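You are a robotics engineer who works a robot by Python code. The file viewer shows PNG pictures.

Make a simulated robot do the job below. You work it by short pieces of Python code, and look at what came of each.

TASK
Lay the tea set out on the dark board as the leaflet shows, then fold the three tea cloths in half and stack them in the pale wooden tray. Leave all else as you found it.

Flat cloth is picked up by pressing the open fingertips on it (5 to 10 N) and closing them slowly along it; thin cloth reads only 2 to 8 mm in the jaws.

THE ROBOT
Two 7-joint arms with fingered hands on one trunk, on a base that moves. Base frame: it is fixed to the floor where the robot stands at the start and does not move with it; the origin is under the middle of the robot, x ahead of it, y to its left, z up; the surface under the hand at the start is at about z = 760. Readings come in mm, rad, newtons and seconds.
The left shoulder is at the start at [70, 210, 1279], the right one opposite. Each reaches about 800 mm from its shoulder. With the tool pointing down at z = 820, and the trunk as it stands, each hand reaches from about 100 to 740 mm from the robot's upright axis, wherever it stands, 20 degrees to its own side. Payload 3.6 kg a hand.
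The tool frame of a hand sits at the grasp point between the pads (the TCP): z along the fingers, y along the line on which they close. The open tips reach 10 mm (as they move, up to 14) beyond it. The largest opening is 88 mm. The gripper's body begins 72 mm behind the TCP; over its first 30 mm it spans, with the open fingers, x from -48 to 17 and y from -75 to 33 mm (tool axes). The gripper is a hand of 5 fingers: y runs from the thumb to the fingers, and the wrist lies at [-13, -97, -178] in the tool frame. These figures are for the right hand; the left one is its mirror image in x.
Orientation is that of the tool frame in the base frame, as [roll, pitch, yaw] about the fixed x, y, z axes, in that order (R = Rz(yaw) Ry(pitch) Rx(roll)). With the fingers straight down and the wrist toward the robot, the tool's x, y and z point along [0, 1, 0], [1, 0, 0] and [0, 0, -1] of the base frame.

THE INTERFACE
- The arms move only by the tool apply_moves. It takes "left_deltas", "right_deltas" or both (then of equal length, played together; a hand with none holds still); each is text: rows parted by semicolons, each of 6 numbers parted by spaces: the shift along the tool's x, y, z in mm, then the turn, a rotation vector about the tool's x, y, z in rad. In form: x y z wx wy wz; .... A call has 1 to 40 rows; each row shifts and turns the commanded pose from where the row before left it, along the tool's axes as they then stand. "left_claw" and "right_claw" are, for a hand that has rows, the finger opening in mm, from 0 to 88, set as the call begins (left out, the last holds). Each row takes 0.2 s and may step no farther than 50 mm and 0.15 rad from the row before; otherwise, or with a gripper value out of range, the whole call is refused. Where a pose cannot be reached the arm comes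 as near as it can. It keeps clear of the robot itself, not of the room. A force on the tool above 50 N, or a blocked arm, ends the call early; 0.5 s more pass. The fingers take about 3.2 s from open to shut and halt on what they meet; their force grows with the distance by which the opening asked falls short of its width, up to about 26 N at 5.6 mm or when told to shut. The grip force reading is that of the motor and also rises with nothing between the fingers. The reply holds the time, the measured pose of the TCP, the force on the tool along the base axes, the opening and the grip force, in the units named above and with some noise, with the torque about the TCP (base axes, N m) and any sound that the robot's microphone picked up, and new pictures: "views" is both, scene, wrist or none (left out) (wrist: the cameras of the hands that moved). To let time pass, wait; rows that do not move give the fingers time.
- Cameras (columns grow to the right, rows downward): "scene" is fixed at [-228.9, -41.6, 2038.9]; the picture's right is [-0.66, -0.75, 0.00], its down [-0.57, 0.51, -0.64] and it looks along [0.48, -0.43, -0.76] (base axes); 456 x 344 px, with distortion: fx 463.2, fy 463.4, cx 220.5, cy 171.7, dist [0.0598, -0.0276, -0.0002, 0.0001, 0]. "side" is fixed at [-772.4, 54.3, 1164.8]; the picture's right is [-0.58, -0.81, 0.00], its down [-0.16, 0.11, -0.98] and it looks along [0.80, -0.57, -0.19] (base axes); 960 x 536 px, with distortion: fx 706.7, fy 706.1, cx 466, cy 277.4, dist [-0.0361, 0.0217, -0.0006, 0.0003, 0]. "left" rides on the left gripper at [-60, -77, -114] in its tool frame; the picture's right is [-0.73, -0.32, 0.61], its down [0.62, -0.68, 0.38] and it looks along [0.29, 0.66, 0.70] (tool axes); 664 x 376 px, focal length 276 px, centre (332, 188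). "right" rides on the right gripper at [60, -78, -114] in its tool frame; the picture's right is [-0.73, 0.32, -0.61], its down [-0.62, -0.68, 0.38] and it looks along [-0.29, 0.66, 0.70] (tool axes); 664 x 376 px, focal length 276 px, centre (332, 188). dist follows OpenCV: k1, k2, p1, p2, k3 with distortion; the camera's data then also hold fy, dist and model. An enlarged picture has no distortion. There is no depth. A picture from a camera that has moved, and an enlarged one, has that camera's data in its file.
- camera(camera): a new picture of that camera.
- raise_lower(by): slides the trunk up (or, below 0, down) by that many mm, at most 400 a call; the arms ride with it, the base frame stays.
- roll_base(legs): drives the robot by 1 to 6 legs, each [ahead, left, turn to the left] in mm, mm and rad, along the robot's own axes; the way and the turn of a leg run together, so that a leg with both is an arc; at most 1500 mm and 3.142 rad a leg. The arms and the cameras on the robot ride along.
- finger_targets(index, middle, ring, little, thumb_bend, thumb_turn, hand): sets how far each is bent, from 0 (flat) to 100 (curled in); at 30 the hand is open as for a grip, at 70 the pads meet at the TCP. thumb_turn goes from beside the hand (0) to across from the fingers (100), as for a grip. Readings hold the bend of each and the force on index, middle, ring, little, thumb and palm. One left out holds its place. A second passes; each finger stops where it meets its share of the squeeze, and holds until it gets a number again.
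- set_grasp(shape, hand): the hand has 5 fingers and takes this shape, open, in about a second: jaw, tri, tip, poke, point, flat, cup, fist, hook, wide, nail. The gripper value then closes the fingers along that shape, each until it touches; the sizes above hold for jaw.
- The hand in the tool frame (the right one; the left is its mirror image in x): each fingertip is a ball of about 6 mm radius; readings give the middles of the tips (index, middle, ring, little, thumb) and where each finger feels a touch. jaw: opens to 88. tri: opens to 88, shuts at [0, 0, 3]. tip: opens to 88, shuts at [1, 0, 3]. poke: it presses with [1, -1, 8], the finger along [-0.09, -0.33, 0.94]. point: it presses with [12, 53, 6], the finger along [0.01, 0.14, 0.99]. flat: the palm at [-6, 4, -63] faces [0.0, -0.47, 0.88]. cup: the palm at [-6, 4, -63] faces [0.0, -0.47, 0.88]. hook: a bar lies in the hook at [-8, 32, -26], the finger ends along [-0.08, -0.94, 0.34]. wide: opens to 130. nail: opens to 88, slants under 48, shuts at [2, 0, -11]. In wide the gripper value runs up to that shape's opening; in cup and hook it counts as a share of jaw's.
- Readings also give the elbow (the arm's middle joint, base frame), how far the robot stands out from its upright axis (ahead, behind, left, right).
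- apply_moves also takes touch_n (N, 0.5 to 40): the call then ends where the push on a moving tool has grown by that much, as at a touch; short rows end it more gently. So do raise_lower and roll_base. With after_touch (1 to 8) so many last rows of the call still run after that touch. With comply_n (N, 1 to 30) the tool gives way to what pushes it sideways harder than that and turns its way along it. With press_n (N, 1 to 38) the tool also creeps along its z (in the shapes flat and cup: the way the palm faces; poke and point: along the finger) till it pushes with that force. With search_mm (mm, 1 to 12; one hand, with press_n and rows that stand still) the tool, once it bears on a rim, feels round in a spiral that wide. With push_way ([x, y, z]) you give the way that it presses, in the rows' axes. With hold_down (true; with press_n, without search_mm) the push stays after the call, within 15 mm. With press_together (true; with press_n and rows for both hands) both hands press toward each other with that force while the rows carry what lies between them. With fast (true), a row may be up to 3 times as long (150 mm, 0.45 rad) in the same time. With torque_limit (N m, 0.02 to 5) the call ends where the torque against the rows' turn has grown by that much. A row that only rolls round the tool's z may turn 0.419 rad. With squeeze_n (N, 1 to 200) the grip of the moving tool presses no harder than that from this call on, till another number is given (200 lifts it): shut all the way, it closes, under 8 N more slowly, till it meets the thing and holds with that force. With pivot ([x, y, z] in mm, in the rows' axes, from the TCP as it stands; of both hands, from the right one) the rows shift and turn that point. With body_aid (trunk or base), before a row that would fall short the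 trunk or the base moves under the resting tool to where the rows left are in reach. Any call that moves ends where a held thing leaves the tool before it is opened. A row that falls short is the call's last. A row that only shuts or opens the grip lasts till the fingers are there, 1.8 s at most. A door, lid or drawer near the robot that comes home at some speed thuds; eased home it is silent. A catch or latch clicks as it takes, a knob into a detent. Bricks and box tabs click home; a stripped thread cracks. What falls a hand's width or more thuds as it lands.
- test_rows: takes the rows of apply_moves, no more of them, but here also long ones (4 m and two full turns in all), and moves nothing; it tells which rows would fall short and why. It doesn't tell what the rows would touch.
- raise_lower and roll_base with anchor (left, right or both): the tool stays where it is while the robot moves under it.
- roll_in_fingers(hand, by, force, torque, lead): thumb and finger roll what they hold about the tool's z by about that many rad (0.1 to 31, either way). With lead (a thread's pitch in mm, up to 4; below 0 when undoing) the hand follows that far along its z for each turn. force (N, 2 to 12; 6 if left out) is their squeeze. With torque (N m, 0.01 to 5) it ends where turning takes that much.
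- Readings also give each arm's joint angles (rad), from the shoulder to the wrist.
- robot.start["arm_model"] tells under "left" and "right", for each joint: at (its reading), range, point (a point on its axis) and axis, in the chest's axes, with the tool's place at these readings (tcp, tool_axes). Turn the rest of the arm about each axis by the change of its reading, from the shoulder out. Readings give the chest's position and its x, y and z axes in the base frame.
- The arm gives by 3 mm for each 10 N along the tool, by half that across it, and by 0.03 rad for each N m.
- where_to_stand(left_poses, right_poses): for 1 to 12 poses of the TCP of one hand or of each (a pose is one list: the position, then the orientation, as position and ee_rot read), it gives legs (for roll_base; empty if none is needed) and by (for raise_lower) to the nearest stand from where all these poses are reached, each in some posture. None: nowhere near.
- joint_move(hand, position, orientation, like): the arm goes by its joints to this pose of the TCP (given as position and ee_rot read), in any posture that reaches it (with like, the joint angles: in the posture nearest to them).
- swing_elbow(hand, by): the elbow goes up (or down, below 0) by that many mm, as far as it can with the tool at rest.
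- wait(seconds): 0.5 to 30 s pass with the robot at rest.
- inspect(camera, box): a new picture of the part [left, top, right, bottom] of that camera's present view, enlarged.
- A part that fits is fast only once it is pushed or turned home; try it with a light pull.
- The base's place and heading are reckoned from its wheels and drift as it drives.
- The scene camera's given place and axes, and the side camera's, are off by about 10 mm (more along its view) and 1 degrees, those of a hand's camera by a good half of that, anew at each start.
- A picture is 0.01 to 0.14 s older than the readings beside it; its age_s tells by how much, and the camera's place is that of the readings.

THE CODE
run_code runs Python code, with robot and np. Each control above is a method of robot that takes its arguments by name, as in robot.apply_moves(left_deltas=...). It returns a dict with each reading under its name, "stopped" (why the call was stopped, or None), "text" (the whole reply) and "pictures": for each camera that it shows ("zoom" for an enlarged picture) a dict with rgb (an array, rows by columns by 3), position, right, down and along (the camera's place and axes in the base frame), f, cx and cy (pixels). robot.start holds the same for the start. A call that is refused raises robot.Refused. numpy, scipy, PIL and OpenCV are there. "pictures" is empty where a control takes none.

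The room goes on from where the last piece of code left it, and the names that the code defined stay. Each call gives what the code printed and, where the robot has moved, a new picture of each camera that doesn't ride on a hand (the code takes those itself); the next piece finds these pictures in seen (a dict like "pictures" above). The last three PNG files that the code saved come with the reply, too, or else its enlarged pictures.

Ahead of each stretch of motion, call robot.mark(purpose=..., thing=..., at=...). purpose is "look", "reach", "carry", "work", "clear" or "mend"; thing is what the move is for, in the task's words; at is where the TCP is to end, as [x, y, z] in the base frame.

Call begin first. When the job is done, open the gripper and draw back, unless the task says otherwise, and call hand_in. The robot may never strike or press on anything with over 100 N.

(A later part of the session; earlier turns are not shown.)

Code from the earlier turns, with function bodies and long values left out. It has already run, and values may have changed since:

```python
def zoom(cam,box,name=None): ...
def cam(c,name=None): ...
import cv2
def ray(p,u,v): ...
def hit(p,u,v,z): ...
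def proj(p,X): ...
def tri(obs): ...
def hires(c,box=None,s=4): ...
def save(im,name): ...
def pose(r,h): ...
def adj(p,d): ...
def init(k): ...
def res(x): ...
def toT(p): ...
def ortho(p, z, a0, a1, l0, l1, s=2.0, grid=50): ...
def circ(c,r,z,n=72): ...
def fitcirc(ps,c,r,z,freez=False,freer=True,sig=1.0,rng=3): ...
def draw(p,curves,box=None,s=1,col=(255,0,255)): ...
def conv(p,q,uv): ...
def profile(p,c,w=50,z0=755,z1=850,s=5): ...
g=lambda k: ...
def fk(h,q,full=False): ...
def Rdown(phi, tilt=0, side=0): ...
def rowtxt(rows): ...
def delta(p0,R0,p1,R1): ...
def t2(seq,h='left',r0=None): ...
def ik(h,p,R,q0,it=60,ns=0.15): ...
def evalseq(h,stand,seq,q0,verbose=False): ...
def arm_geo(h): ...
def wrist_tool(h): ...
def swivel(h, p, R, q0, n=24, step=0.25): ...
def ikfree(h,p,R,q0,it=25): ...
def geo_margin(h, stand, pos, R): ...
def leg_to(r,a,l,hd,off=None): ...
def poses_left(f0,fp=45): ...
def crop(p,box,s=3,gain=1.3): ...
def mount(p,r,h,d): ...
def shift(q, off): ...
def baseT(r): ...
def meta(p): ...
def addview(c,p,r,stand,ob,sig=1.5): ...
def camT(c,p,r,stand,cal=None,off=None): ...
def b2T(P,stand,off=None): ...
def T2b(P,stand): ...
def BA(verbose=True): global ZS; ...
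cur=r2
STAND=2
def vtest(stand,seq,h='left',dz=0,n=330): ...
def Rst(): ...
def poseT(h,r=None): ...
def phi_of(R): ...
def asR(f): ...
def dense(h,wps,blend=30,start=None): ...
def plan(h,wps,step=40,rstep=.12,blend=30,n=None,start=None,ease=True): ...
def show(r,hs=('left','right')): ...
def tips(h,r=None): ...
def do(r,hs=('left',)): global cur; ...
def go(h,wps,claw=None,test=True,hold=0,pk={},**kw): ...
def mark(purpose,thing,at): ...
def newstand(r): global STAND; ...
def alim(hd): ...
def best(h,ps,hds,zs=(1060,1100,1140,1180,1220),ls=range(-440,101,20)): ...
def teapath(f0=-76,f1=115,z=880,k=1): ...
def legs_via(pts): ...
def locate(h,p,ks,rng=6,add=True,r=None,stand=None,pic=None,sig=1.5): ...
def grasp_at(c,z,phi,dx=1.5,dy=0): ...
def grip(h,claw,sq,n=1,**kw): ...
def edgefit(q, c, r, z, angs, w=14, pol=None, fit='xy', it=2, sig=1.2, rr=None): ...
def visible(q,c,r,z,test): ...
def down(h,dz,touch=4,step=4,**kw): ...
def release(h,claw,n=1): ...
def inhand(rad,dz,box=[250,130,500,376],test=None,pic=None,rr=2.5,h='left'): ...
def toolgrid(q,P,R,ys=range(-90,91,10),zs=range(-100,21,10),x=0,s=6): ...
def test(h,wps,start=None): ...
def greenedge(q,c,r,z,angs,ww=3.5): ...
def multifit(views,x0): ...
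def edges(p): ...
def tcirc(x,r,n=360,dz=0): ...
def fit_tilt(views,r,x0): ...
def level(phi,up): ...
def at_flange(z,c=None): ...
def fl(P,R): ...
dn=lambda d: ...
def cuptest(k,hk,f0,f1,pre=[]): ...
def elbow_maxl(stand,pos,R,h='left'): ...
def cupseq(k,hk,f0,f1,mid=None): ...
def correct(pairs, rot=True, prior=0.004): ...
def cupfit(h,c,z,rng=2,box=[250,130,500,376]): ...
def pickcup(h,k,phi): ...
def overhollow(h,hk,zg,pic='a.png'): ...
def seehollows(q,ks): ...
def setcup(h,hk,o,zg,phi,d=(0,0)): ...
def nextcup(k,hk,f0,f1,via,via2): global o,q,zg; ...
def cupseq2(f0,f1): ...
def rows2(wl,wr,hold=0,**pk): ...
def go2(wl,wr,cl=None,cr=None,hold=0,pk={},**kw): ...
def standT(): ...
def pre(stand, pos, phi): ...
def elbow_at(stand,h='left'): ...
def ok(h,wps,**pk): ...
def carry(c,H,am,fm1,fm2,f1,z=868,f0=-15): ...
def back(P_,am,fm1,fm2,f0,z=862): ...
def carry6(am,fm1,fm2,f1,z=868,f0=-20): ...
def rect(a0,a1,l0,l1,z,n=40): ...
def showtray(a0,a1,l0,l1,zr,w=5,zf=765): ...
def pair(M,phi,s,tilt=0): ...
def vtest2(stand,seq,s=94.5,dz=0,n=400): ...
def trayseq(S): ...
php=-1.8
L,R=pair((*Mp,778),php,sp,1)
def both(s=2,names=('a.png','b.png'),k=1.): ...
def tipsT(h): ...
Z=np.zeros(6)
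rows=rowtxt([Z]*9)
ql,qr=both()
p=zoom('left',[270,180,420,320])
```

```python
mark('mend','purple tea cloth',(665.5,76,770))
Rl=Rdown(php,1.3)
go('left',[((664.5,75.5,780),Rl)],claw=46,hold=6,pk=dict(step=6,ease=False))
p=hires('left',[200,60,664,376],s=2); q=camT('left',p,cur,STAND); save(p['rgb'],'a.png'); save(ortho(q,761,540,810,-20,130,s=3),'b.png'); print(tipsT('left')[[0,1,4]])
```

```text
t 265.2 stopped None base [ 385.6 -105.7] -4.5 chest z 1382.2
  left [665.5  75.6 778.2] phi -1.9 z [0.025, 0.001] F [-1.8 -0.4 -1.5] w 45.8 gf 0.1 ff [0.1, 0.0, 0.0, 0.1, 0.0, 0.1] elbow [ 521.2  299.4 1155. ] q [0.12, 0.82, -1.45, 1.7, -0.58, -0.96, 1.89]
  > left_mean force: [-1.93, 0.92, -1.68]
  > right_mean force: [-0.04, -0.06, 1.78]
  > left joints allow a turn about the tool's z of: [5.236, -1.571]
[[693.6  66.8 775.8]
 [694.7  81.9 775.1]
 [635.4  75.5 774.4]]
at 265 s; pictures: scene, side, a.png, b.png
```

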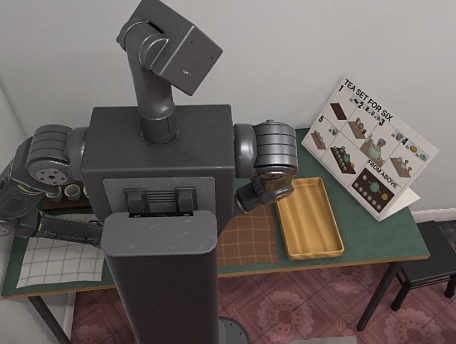

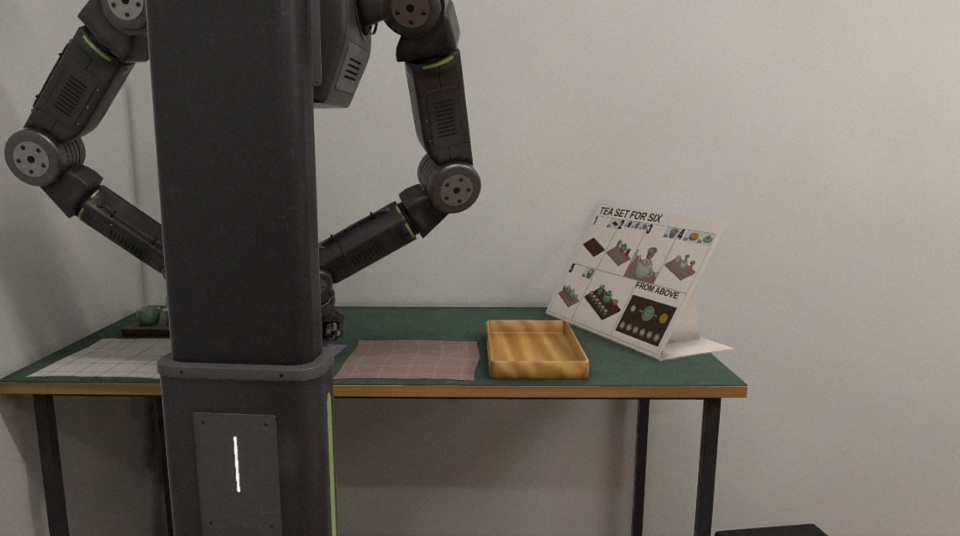

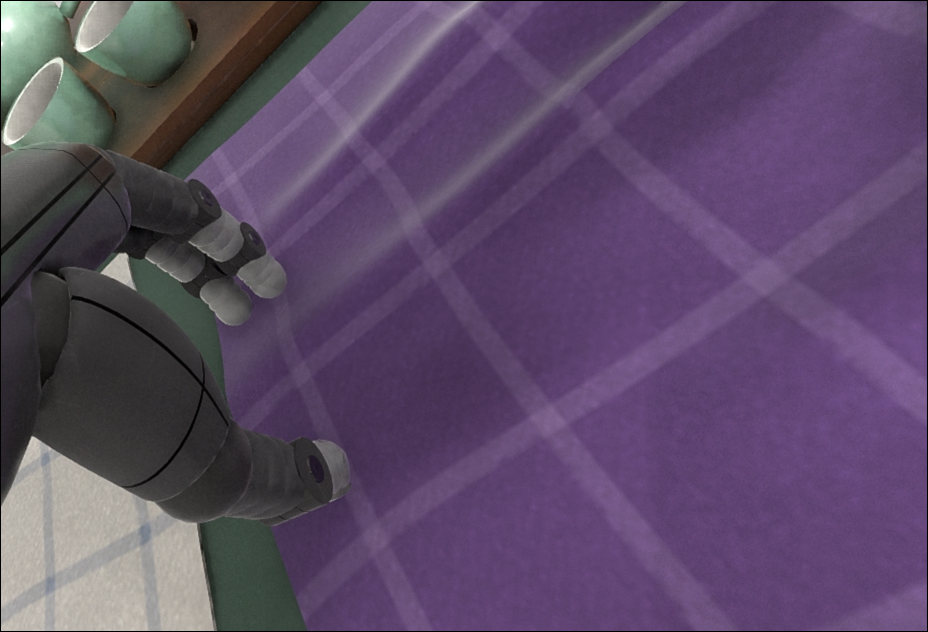

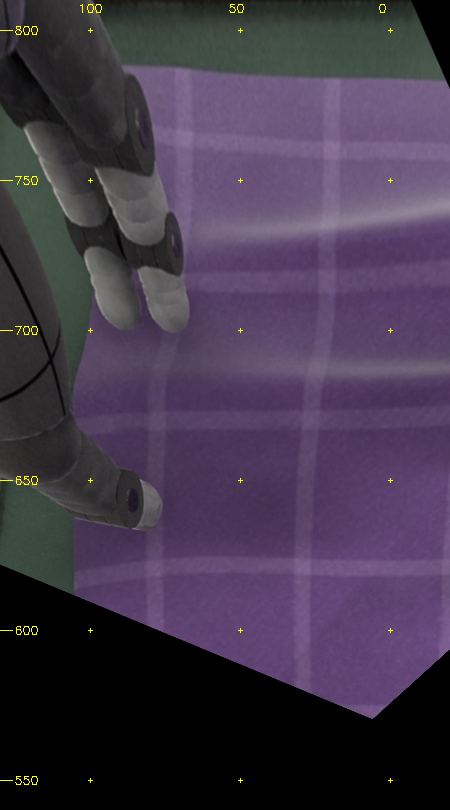

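```python
go('left',[((665.8,75,772),Rdown(php,.6))],hold=4,pk=dict(step=4,ease=False),press_n=7)
print(tipsT('left')[[0,1,4]])
do(robot.apply_moves(left_deltas=rowtxt([Z]*4),left_claw=22,press_n=7,squeeze_n=7.5))
print(tipsT('left')[[0,1,4]],cur['left_bend'])
p=zoom('left',[250,130,450,330]); save(p['rgb'],'a.png')
```

```text
t 266.7 stopped None base [ 385.6 -105.7] -4.5 chest z 1382.2
  left [666.4  74.6 770.3] phi -1.5 z [0.007, 0.002] F [-2.5 -0.2  6.9] w 46.2 gf 0.1 ff [0.1, 0.1, 0.0, 0.1, 0.1, 0.1] elbow [ 521.9  295.  1151. ] q [0.12, 0.8, -1.45, 1.67, -0.56, -0.94, 1.88]
  > left_mean force: [-1.75, 1.04, 9.2]
  > right_mean force: [0.27, -0.23, 1.77]
  > left joints allow a turn about the tool's z of: [5.585, -1.571]
[[695.3  65.8 767.5]
 [695.8  80.8 767.7]
 [637.2  75.5 768.4]]
t 268.5 stopped None base [ 385.6 -105.7] -4.5 chest z 1382.3
  left [668.   74.8 769.2] phi -1.4 z [0.013, -0.002] F [-0.1  0.2  5.9] w 17.9 gf 1.5 ff [0.1, 0.0, 0.1, 0.0, 0.0, 0.0] elbow [ 521.7  293.6 1150. ] q [0.12, 0.8, -1.44, 1.66, -0.57, -0.93, 1.89]
  > left_mean force: [-1.57, 0.9, 4.8]
  > right_mean force: [0.0, -0.18, 1.23]
  > left joints allow a turn about the tool's z of: [5.585, -1.571]
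[[679.5  67.  767.1]
 [681.5  81.7 767.5]
 [658.2  74.5 767.4]] [66.0, 64.0, 100.0, 100.0, 63.0, 100.0]
at 269 s; pictures: scene, side, a.png
```

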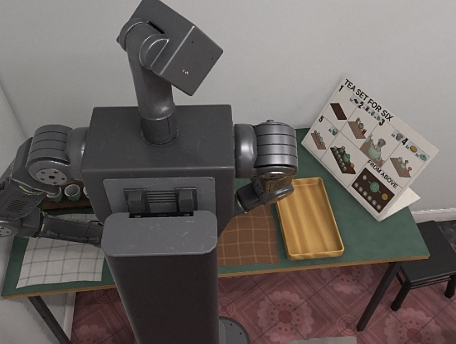

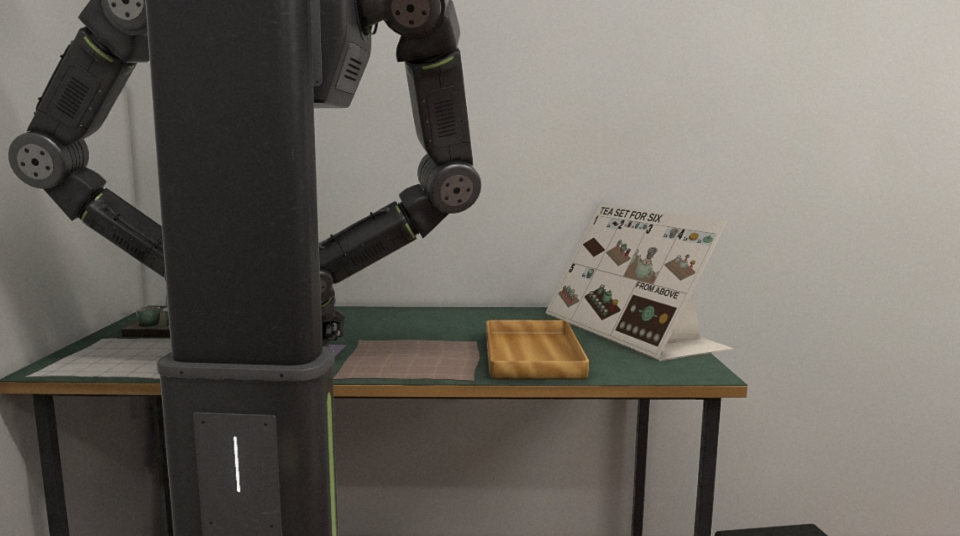

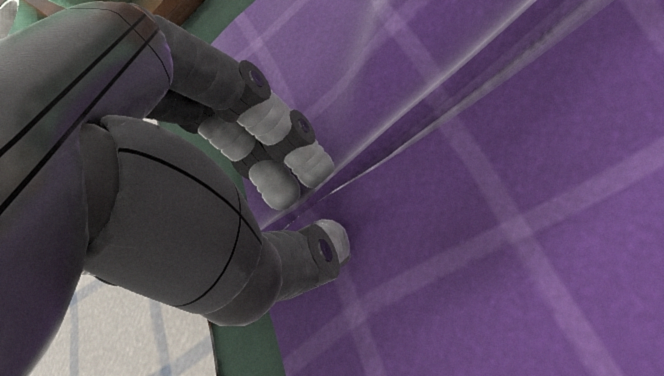

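```python
do(robot.apply_moves(left_deltas=rowtxt([Z]*3),left_claw=8,press_n=6,squeeze_n=7.5))
print(tips('left')[[0,1,4]],cur['left_bend'],tips('right')[[0,1,4]],cur['right_grip_width'],cur['right_gripper_force'])
p=zoom('left',[250,130,450,330]); save(p['rgb'],'a.png')
```

```text
t 270.1 stopped None base [ 385.6 -105.7] -4.5 chest z 1382.2
  left [667.9  74.5 769.8] phi -1.3 z [0.013, -0.002] F [ 0.9 -1.3  2.9] w 12.4 gf 7.4 ff [0.0, 0.0, 0.0, 0.0, 0.0, 0.0] elbow [ 521.1  294.4 1150. ] q [0.12, 0.8, -1.44, 1.67, -0.57, -0.94, 1.89]
  > left_mean force: [1.19, -1.3, 5.91]
  > right_mean force: [0.04, 0.19, 1.26]
  > left joints allow a turn about the tool's z of: [5.585, -1.571]
[[-6.6 10.1  3. ]
 [ 8.2  9.1  2. ]
 [ 0.7 -6.1  0.9]] [67.0, 69.0, 100.0, 100.0, 65.0, 100.0] [[ 7.  -3.8  1.4]
 [-8.1 -3.1  0.7]
 [-0.1  2.8 -3.2]] 0.0 26.4
at 270 s; pictures: scene, side, a.png
```

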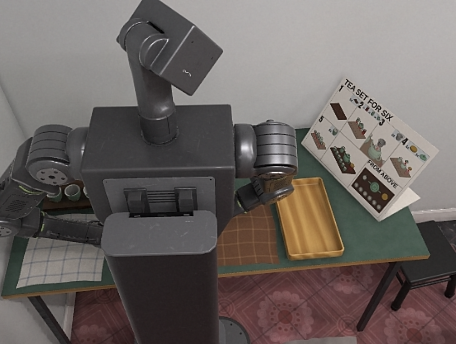

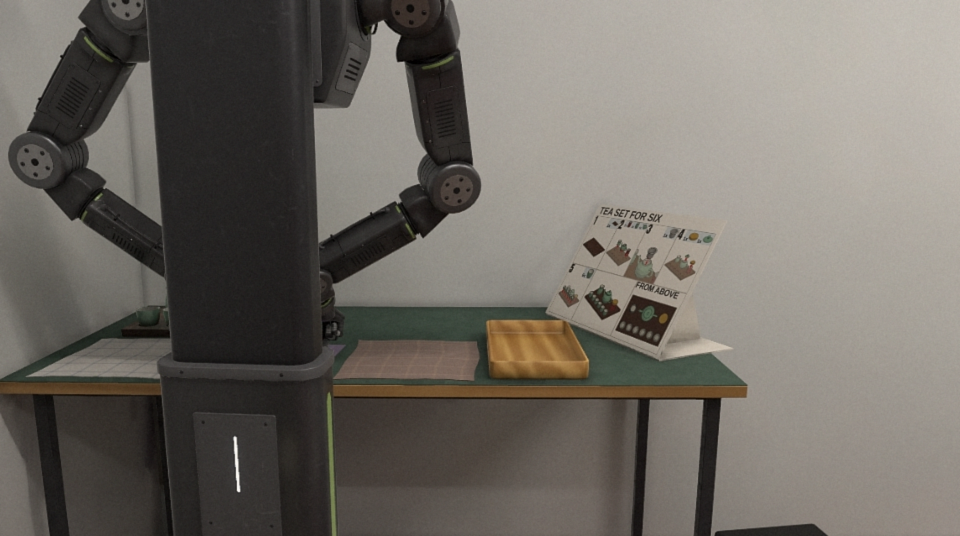

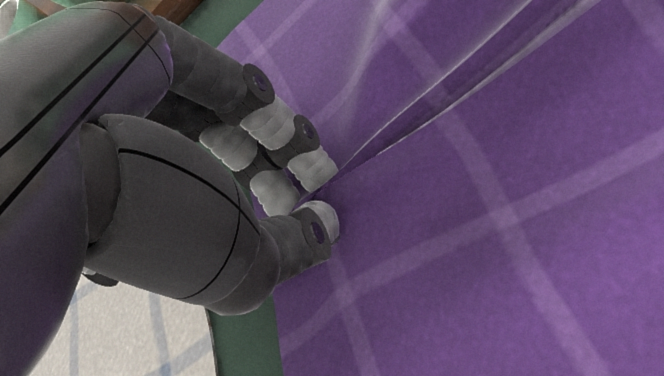

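```python
mark('work','purple tea cloth',(658,-114,885))
PL,RL=poseT('left'); PR,RR=poseT('right')
go2([(PL+[0,0,30],RL)],[(PR+[0,0,30],RR)],pk=dict(step=8))
print(tips('left')[[0,1,4]],tips('right')[[0,1,4]])
def two(n=('a.png','b.png')):
    qs=[]
    for h,nn in zip(('left','right'),n):
        p=cam(h); qs.append(camT(h,p,cur,STAND)); save(cv2.resize(p['rgb'],None,fx=1.6,fy=1.6,interpolation=cv2.INTER_CUBIC),nn)
    return qs
ql,qr=two()
```

```text
t 272.3 stopped stopped in row 6 (left hand): the held thing left the tool; the commanded pose is now the measured one base [ 385.6 -105.7] -4.5 chest z 1381.8
  left [665.8  74.9 797.4] phi -1.4 z [0.007, -0.0] F [-1.9 -1.  -2.1] w 9.7 gf 0.1 ff [0.0, 0.0, 0.1, 0.1, 0.0, 0.0] elbow [ 521.4  309.4 1163. ] q [0.12, 0.87, -1.44, 1.8, -0.52, -0.99, 1.83]
  right [ 658.8 -115.   799.7] phi -1.9 z [0.02, -0.001] F [-0.4  0.2 -0.1] w 0.0 gf 3.1 ff [0.0, 0.0, 0.1, 0.1, 0.1, 0.0] elbow [ 571.7 -384.8 1109. ] q [0.49, 0.26, -1.9, 1.56, -0.27, -1.35, 1.91]
  > left joints allow a turn about the tool's z of: [5.061, -1.396]
  > right joints allow a turn about the tool's z of: [0.698, -3.84]
  > stopped in row 6 (left hand): the held thing left the tool; the commanded pose is now the measured one
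[[-8.2 10.   2.6]
 [ 7.5  9.8  2.8]
 [-0.3 -9.8  1.5]] [[ 7.9 -1.4  1.9]
 [-8.9 -1.9  0.7]
 [ 0.  -0.3 -3.6]]
at 272 s; pictures: scene, side, a.png, b.png
```

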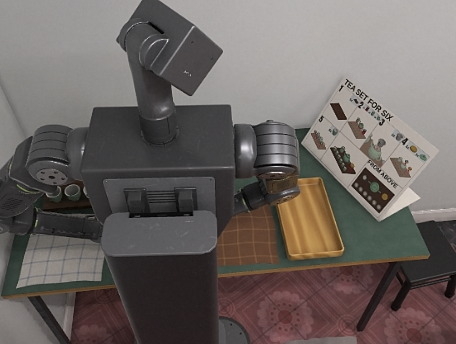

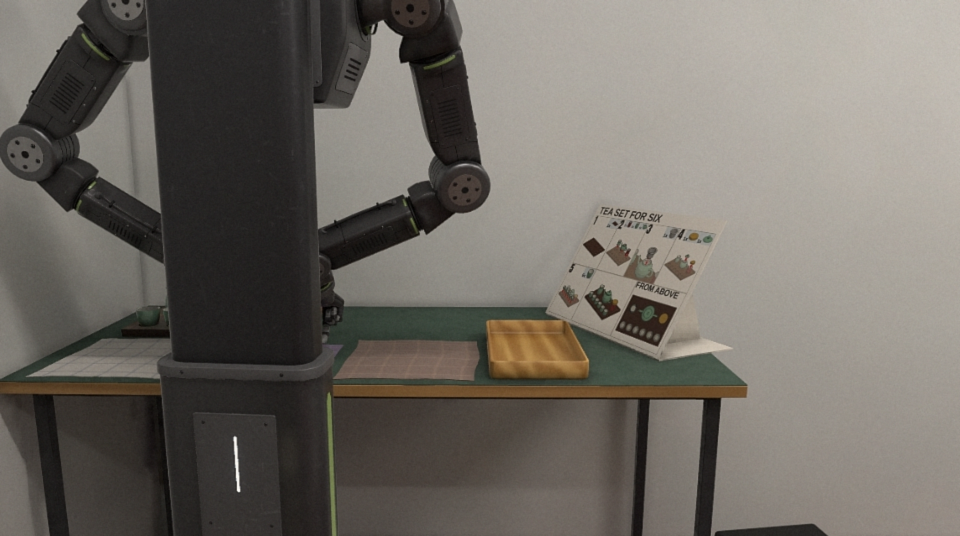

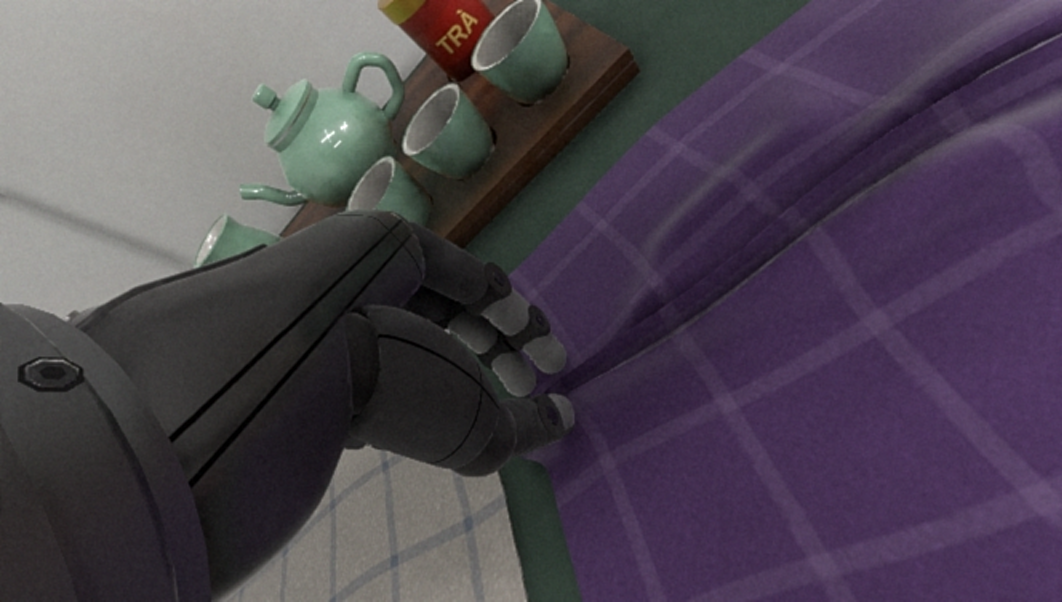

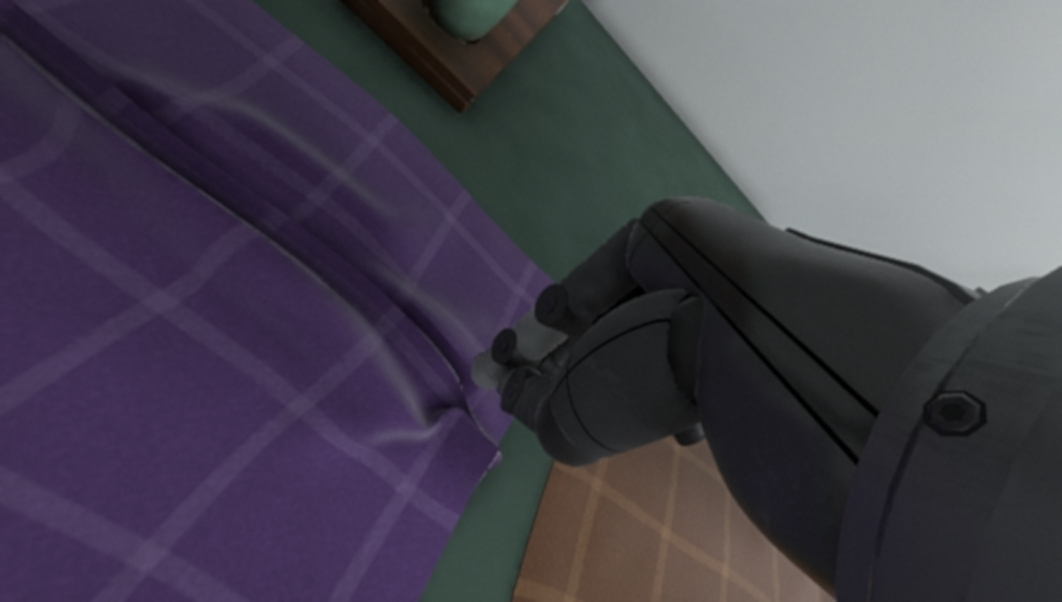

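```python
ql,qr=both(s=3,k=.7)
save(np.hstack([ortho(ql,762,540,810,-20,130,s=3.5),ortho(qr,762,540,810,-170,-20,s=3.5)]),'c.png')
```

```text
at 272 s; pictures: a.png, b.png, c.png
```

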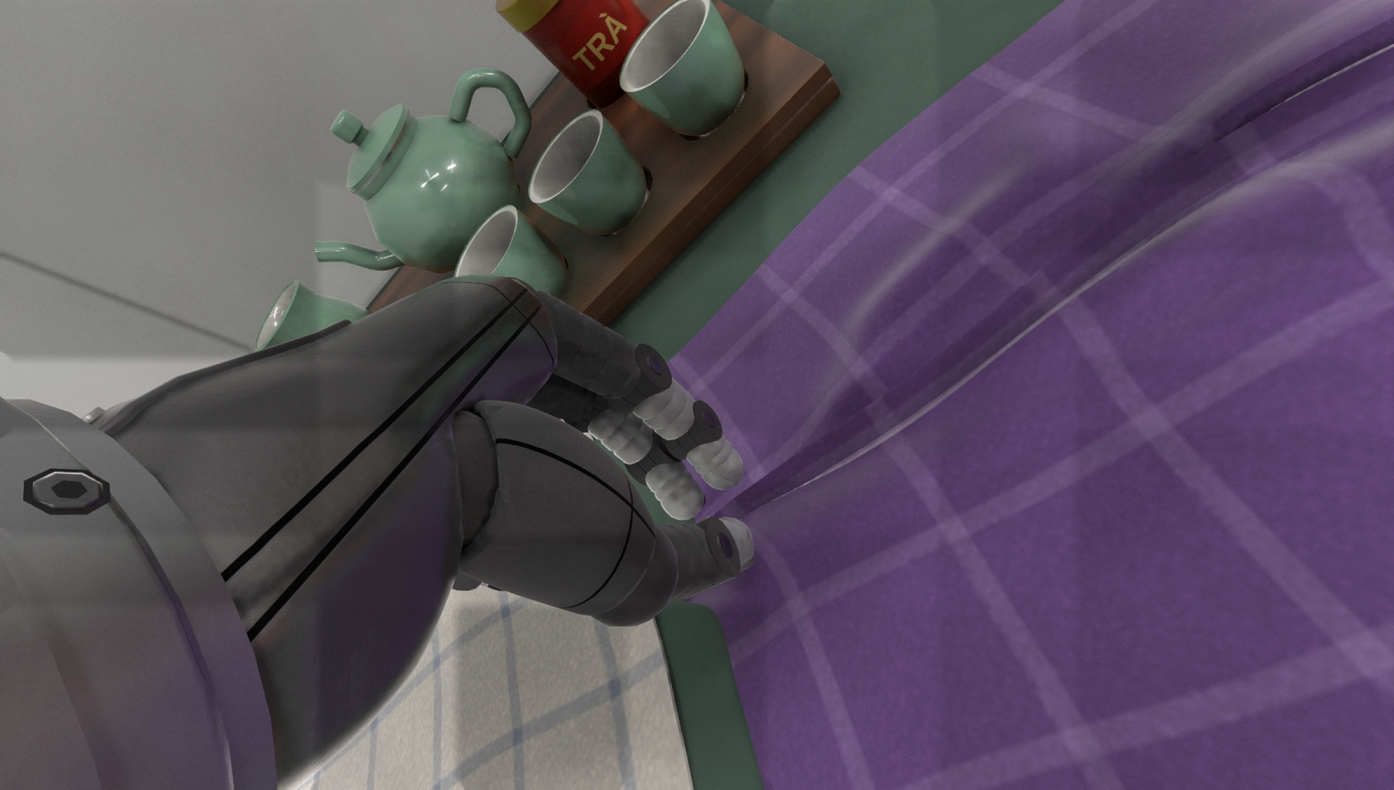

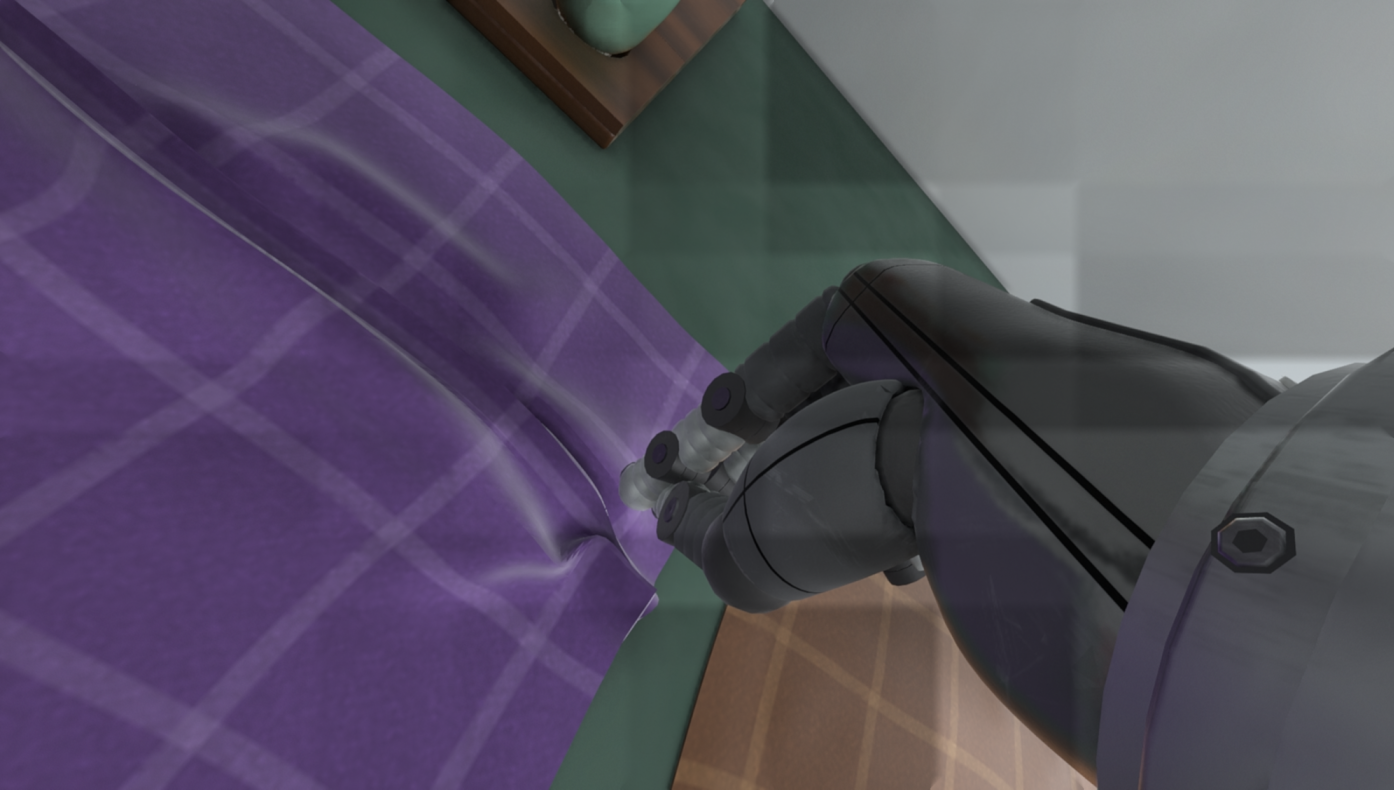

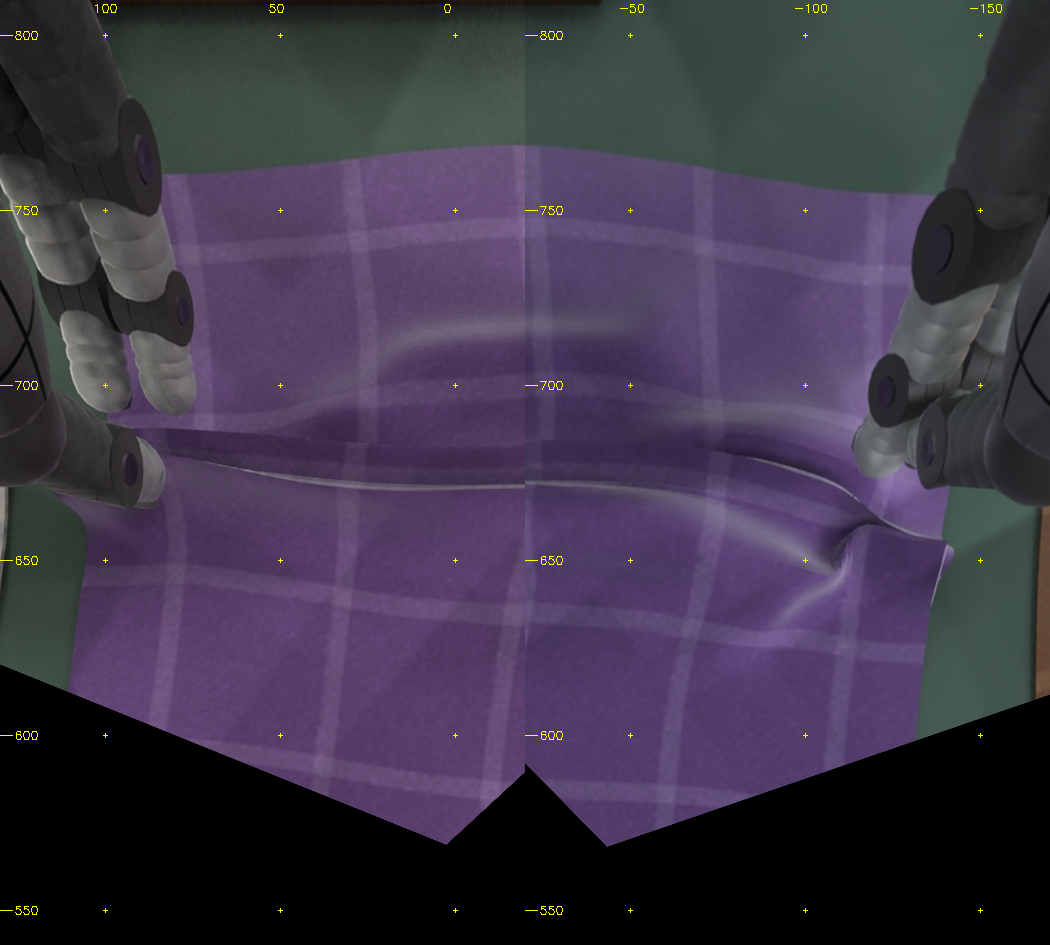

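```python
mark('mend','purple tea cloth',(655,-114,770))
robot.set_grasp(shape='tip',hand='left'); do(robot.set_grasp(shape='tip',hand='right'),('left','right'))
print(tips('left'),tips('right'))
R0=Rdown(php,.6)
go2([((671,76,790),R0)],[((655,-114,790),R0)],cl=32,cr=38,hold=8,pk=dict(step=5,ease=False))
print(tips('left'),tips('right'))
ql,qr=two()
```

```text
t 274.3 stopped None base [ 385.6 -105.7] -4.5 chest z 1381.8
  left [665.8  74.9 797.4] phi -1.4 z [0.007, -0.0] F [-2.3 -1.1 -2.3] w 82.1 gf 0.1 ff [0.1, 0.0, 0.0, 0.1, 0.1, 0.0] elbow [ 521.4  309.4 1163. ] q [0.12, 0.87, -1.44, 1.8, -0.52, -0.99, 1.83]
  right [ 658.8 -115.   799.6] phi -1.9 z [0.02, -0.001] F [-0.2 -0.1  0. ] w 75.7 gf 0.1 ff [0.0, 0.1, 0.0, 0.0, 0.1, 0.0] elbow [ 571.7 -384.8 1109. ] q [0.49, 0.26, -1.9, 1.56, -0.27, -1.35, 1.92]
[[ -0.1  48.9   2.1]
 [  6.6  -3.3 -38.6]
 [ 21.4  -5.9 -46.4]
 [ 30.5  -6.5 -51.9]
 [  0.  -49.6   1. ]] [[  3.8  45.2   4.4]
 [ -8.2  -3.5 -36.2]
 [-21.8  -5.4 -48.3]
 [-30.5  -5.7 -54.9]
 [ -3.1 -47.8  -0.9]]
t 277.2 stopped None base [ 385.6 -105.7] -4.5 chest z 1381.8
  left [670.9  75.7 790. ] phi -1.9 z [0.014, -0.0] F [-2.4 -0.  -1.5] w 32.0 gf 0.0 ff [0.0, 0.0, 0.0, 0.1, 0.0, 0.0] elbow [ 522.1  305.  1160. ] q [0.12, 0.85, -1.43, 1.76, -0.54, -0.96, 1.84]
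  right [ 655.  -113.8  790.4] phi -1.9 z [0.009, -0.0] F [ 0.2 -0.1  0.8] w 38.9 gf 0.0 ff [0.0, 0.0, 0.0, 0.1, 0.1, 0.0] elbow [ 568.  -381.3 1107. ] q [0.47, 0.25, -1.9, 1.52, -0.27, -1.33, 1.92]
  > left_mean force: [-2.06, 1.05, -1.43]
  > right_mean force: [0.03, 0.07, 0.9]
  > left joints allow a turn about the tool's z of: [5.236, -1.396]
  > right joints allow a turn about the tool's z of: [0.175, -3.665]
[[  0.3  21.6   2.8]
 [  6.6  -3.3 -38.6]
 [ 21.4  -5.9 -46.4]
 [ 29.9  -7.7 -52.8]
 [ -0.1 -23.1   3.2]] [[  0.   24.8   2.8]
 [ -6.9  -3.1 -40.3]
 [-21.2  -6.4 -46.8]
 [-30.9  -7.3 -52.2]
 [ -0.5 -26.3   1.7]]
at 277 s; pictures: scene, side, a.png, b.png
```

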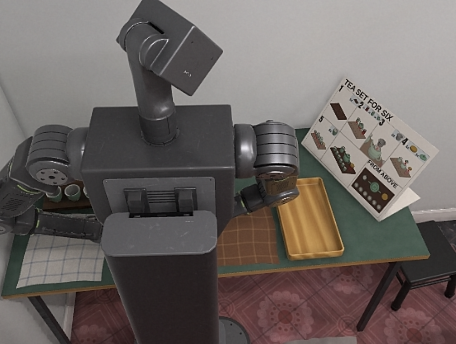

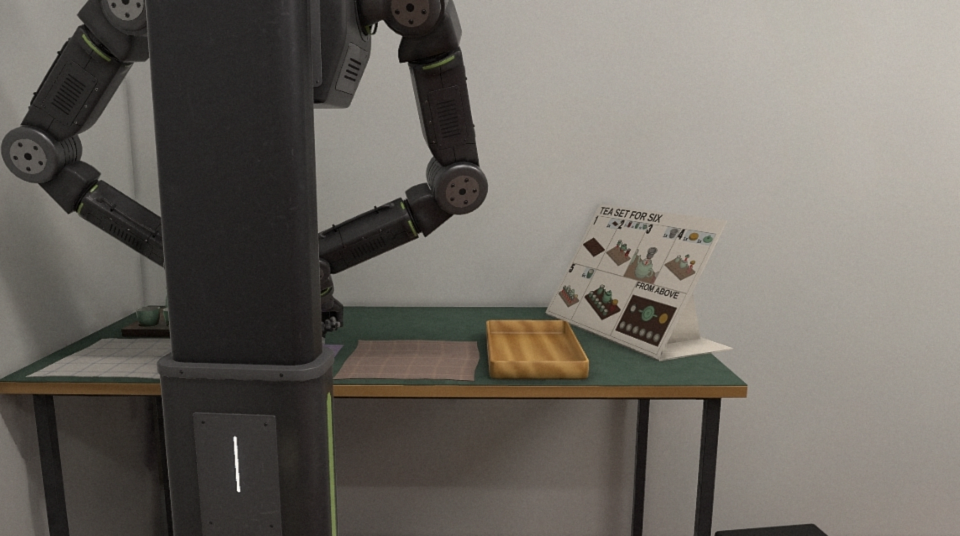

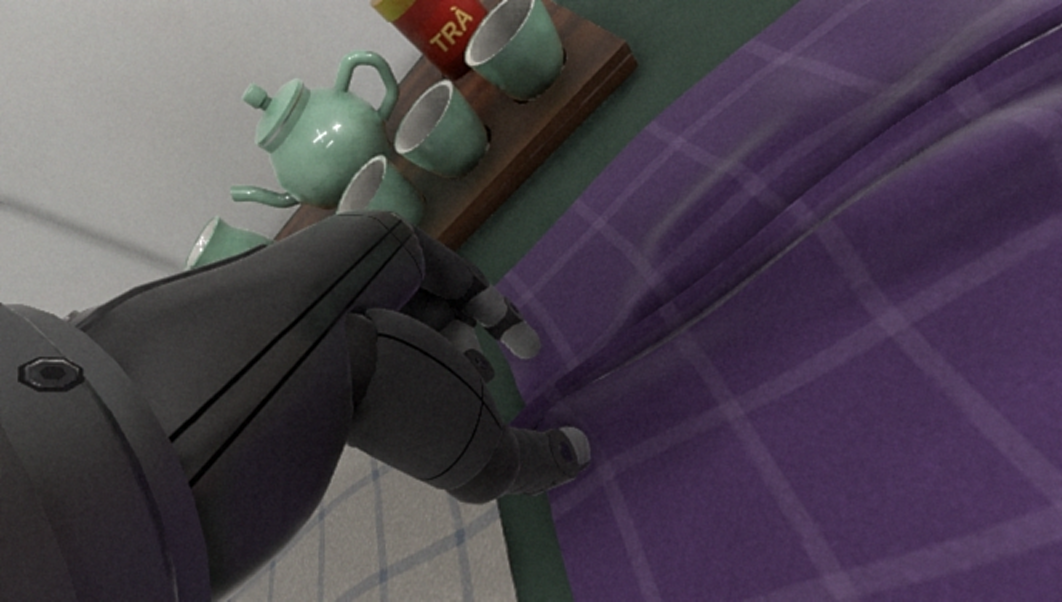

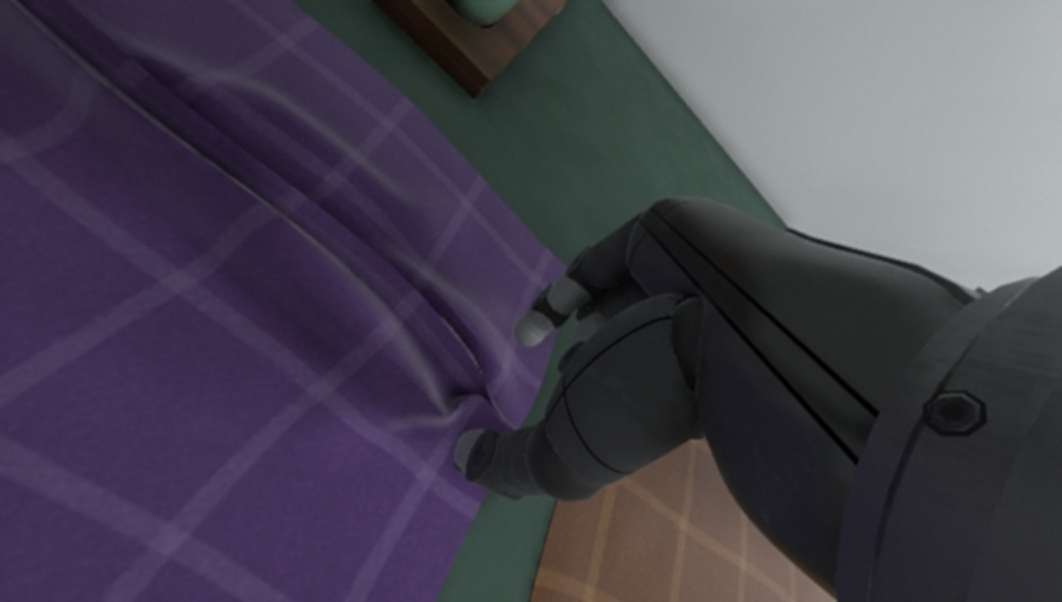

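```python
go2([((671,75.5,772),R0)],[((655,-114,772),R0)],hold=4,pk=dict(step=6,ease=False),press_n=5)
rows=rowtxt([Z]*4)
do(robot.apply_moves(left_deltas=rows,right_deltas=rows,left_claw=86,right_claw=82,press_n=5),('left','right'))
print(tips('left')[[0,4]],tips('right')[[0,4]])
ql,qr=two()
save(np.hstack([ortho(ql,762,540,810,-20,130,s=3),ortho(qr,762,540,810,-170,-20,s=3)]),'c.png')
```

```text
t 279.0 stopped None base [ 385.6 -105.7] -4.5 chest z 1381.7
  left [670.8  75.6 770.2] phi -1.8 z [0.004, -0.0] F [-2.9  0.   4.3] w 33.4 gf 0.1 ff [0.0, 0.0, 0.0, 0.0, 0.1, 0.1] elbow [ 521.3  295.8 1151. ] q [0.12, 0.81, -1.42, 1.67, -0.55, -0.92, 1.86]
  right [ 655.5 -114.4  771.6] phi -1.9 z [0.011, -0.0] F [-0.2 -0.4  1.1] w 39.1 gf 0.1 ff [0.1, 0.1, 0.0, 0.0, 0.0, 0.0] elbow [ 562.1 -373.2 1103. ] q [0.45, 0.22, -1.89, 1.43, -0.29, -1.27, 1.94]
  > left_mean force: [-2.44, 1.93, 9.98]
  > right_mean force: [-0.33, 0.02, 1.05]
  > left joints allow a turn about the tool's z of: [5.585, -1.571]
  > right joints allow a turn about the tool's z of: [0.698, -3.491]
t 282.2 stopped None base [ 385.6 -105.7] -4.5 chest z 1381.9
  left [671.9  75.1 768.7] phi -1.9 z [0.011, -0.0] F [-1.2 -1.2  5.6] w 78.9 gf 0.1 ff [0.0, 0.1, 0.0, 0.1, 0.2, 0.0] elbow [ 520.3  293.8 1150. ] q [0.11, 0.8, -1.42, 1.66, -0.56, -0.91, 1.87]
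  right [ 654.9 -114.5  768.6] phi -1.8 z [0.009, 0.002] F [-1.3 -0.8  4.9] w 75.7 gf 0.1 ff [0.0, 0.0, 0.0, 0.0, 0.0, 0.1] elbow [ 560.9 -371.6 1102. ] q [0.44, 0.22, -1.89, 1.42, -0.29, -1.26, 1.95]
  > left_mean force: [-1.96, -0.44, 5.97]
  > right_mean force: [-0.64, 0.23, 4.23]
  > left joints allow a turn about the tool's z of: [5.585, -1.571]
  > right joints allow a turn about the tool's z of: [0.698, -3.316]
[[  1.3  46.3   2.9]
 [ -0.3 -47.9   2.1]] [[  0.1  48.    2.7]
 [ -0.5 -49.7   1.5]]
at 284 s; pictures: scene, side, a.png, b.png, c.png
```

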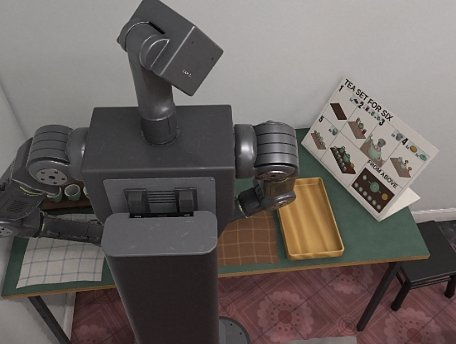

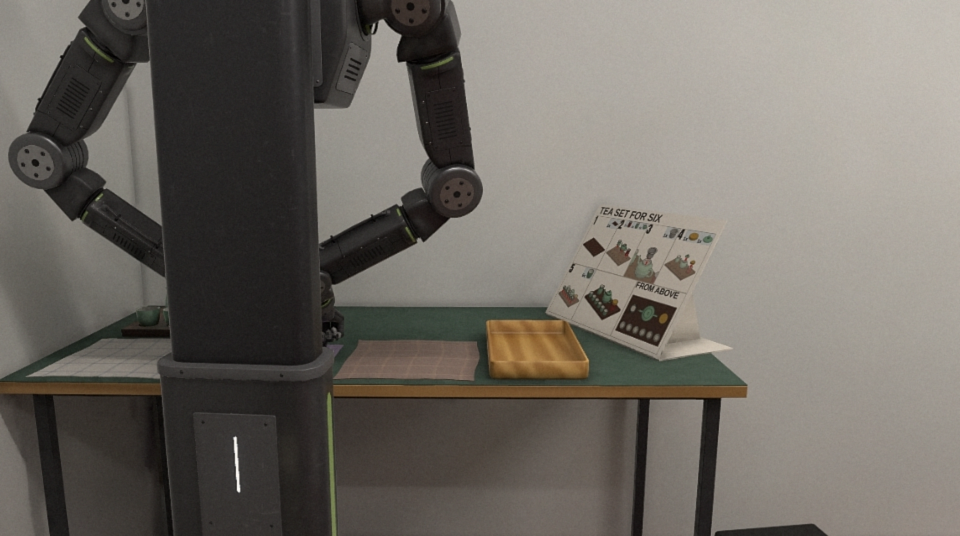

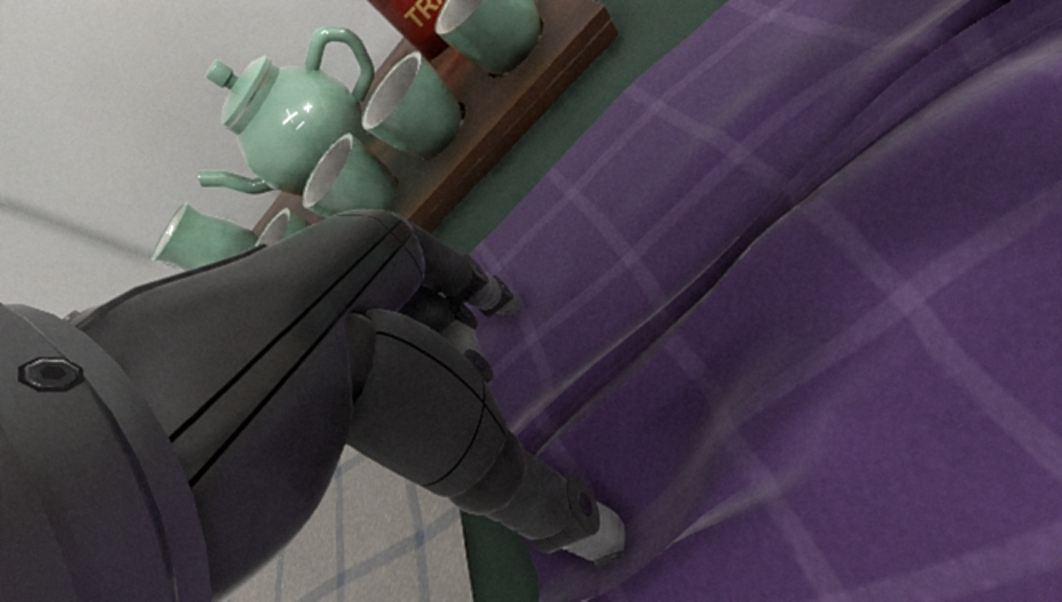

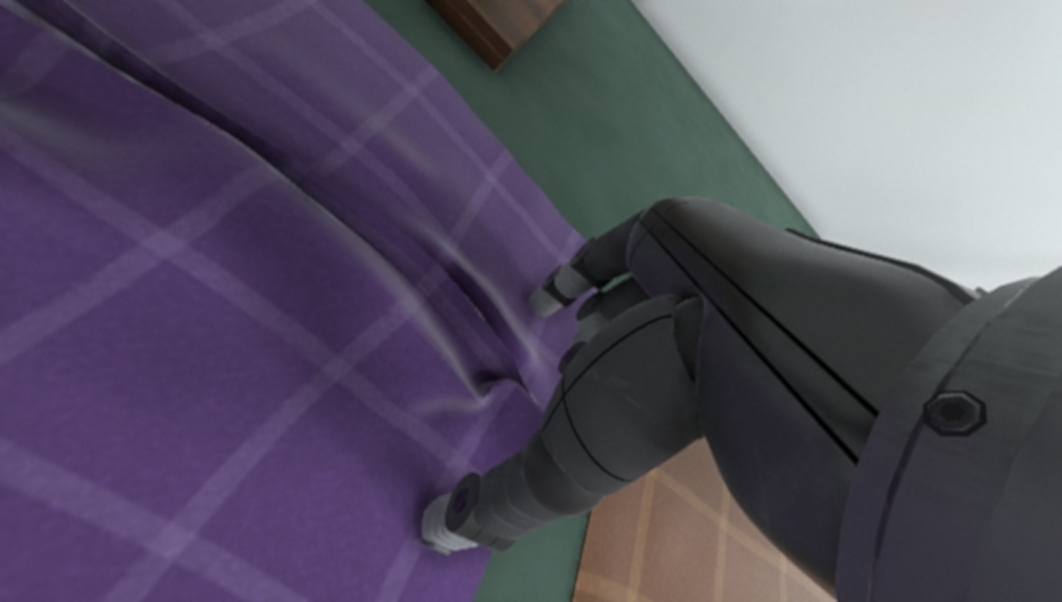

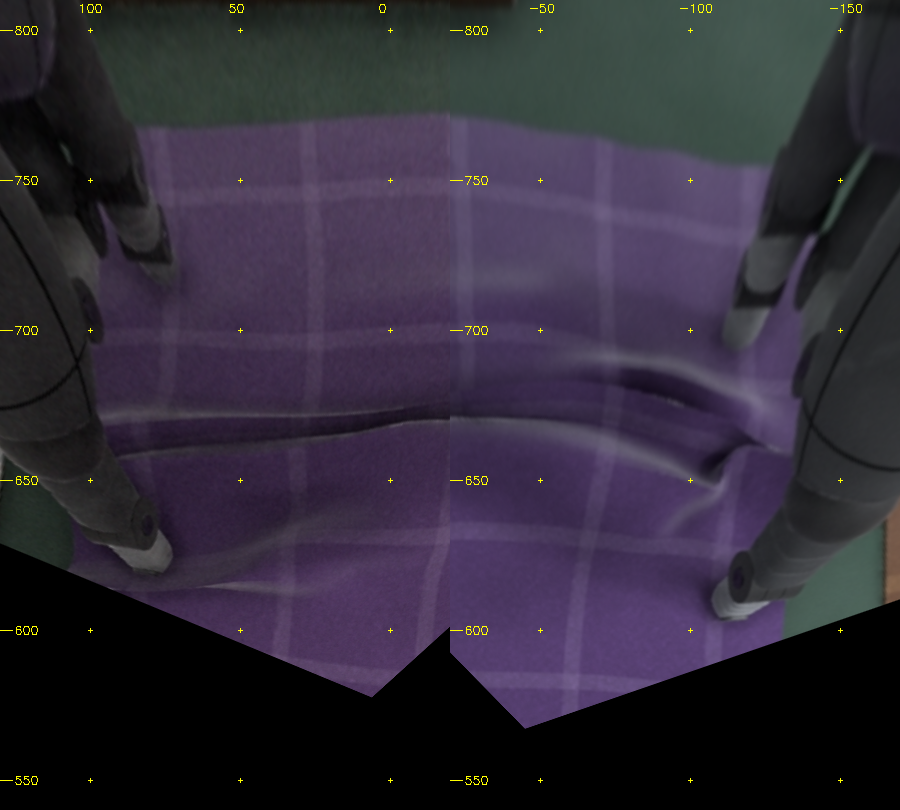

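```python
def wipe(h,d,tilt):
    P,R=poseT(h); t=tips(h)[0]; tip=P+R@t; R1=Rdown(php,tilt); P1=tip-R1@t
    rows=plan(h,[(P1,R1)],n=2,ease=False)+[Z]*2
    return rows+plan(h,[(P1+[d,0,0],R1)],n=10,start=(P1,R1),ease=False)
do(robot.apply_moves(left_deltas=rowtxt(wipe('left',28,-3.5)),right_deltas=rowtxt(wipe('right',46,-3.5)),press_n=7),('left','right'))
ql,qr=two()
save(np.hstack([ortho(ql,762,540,820,-20,130,s=3),ortho(qr,762,540,820,-170,-20,s=3)]),'c.png')
```

```text
t 289.3 stopped None base [ 385.6 -105.7] -4.5 chest z 1381.9
  left [698.7  74.6 770. ] phi -1.8 z [-0.045, 0.003] F [-6.2 -2.6 11.3] w 76.6 gf 0.1 ff [0.2, 0.1, 0.0, 0.0, 0.0, 0.1] elbow [ 538.5  290.9 1151. ] q [0.18, 0.79, -1.4, 1.64, -0.39, -0.87, 1.75]
  right [ 700.  -114.6  770.9] phi -1.6 z [-0.051, -0.001] F [-1.1  1.2  2.8] w 74.8 gf 0.1 ff [0.1, 0.1, 0.0, 0.1, 0.0, 0.0] elbow [ 582.2 -368.6 1111. ] q [0.51, 0.21, -1.81, 1.36, -0.15, -1.16, 1.83]
  > left joints allow a turn about the tool's z of: [5.585, -0.873]
  > right joints allow a turn about the tool's z of: [0.524, -2.793]
at 291 s; pictures: scene, side, a.png, b.png, c.png
```

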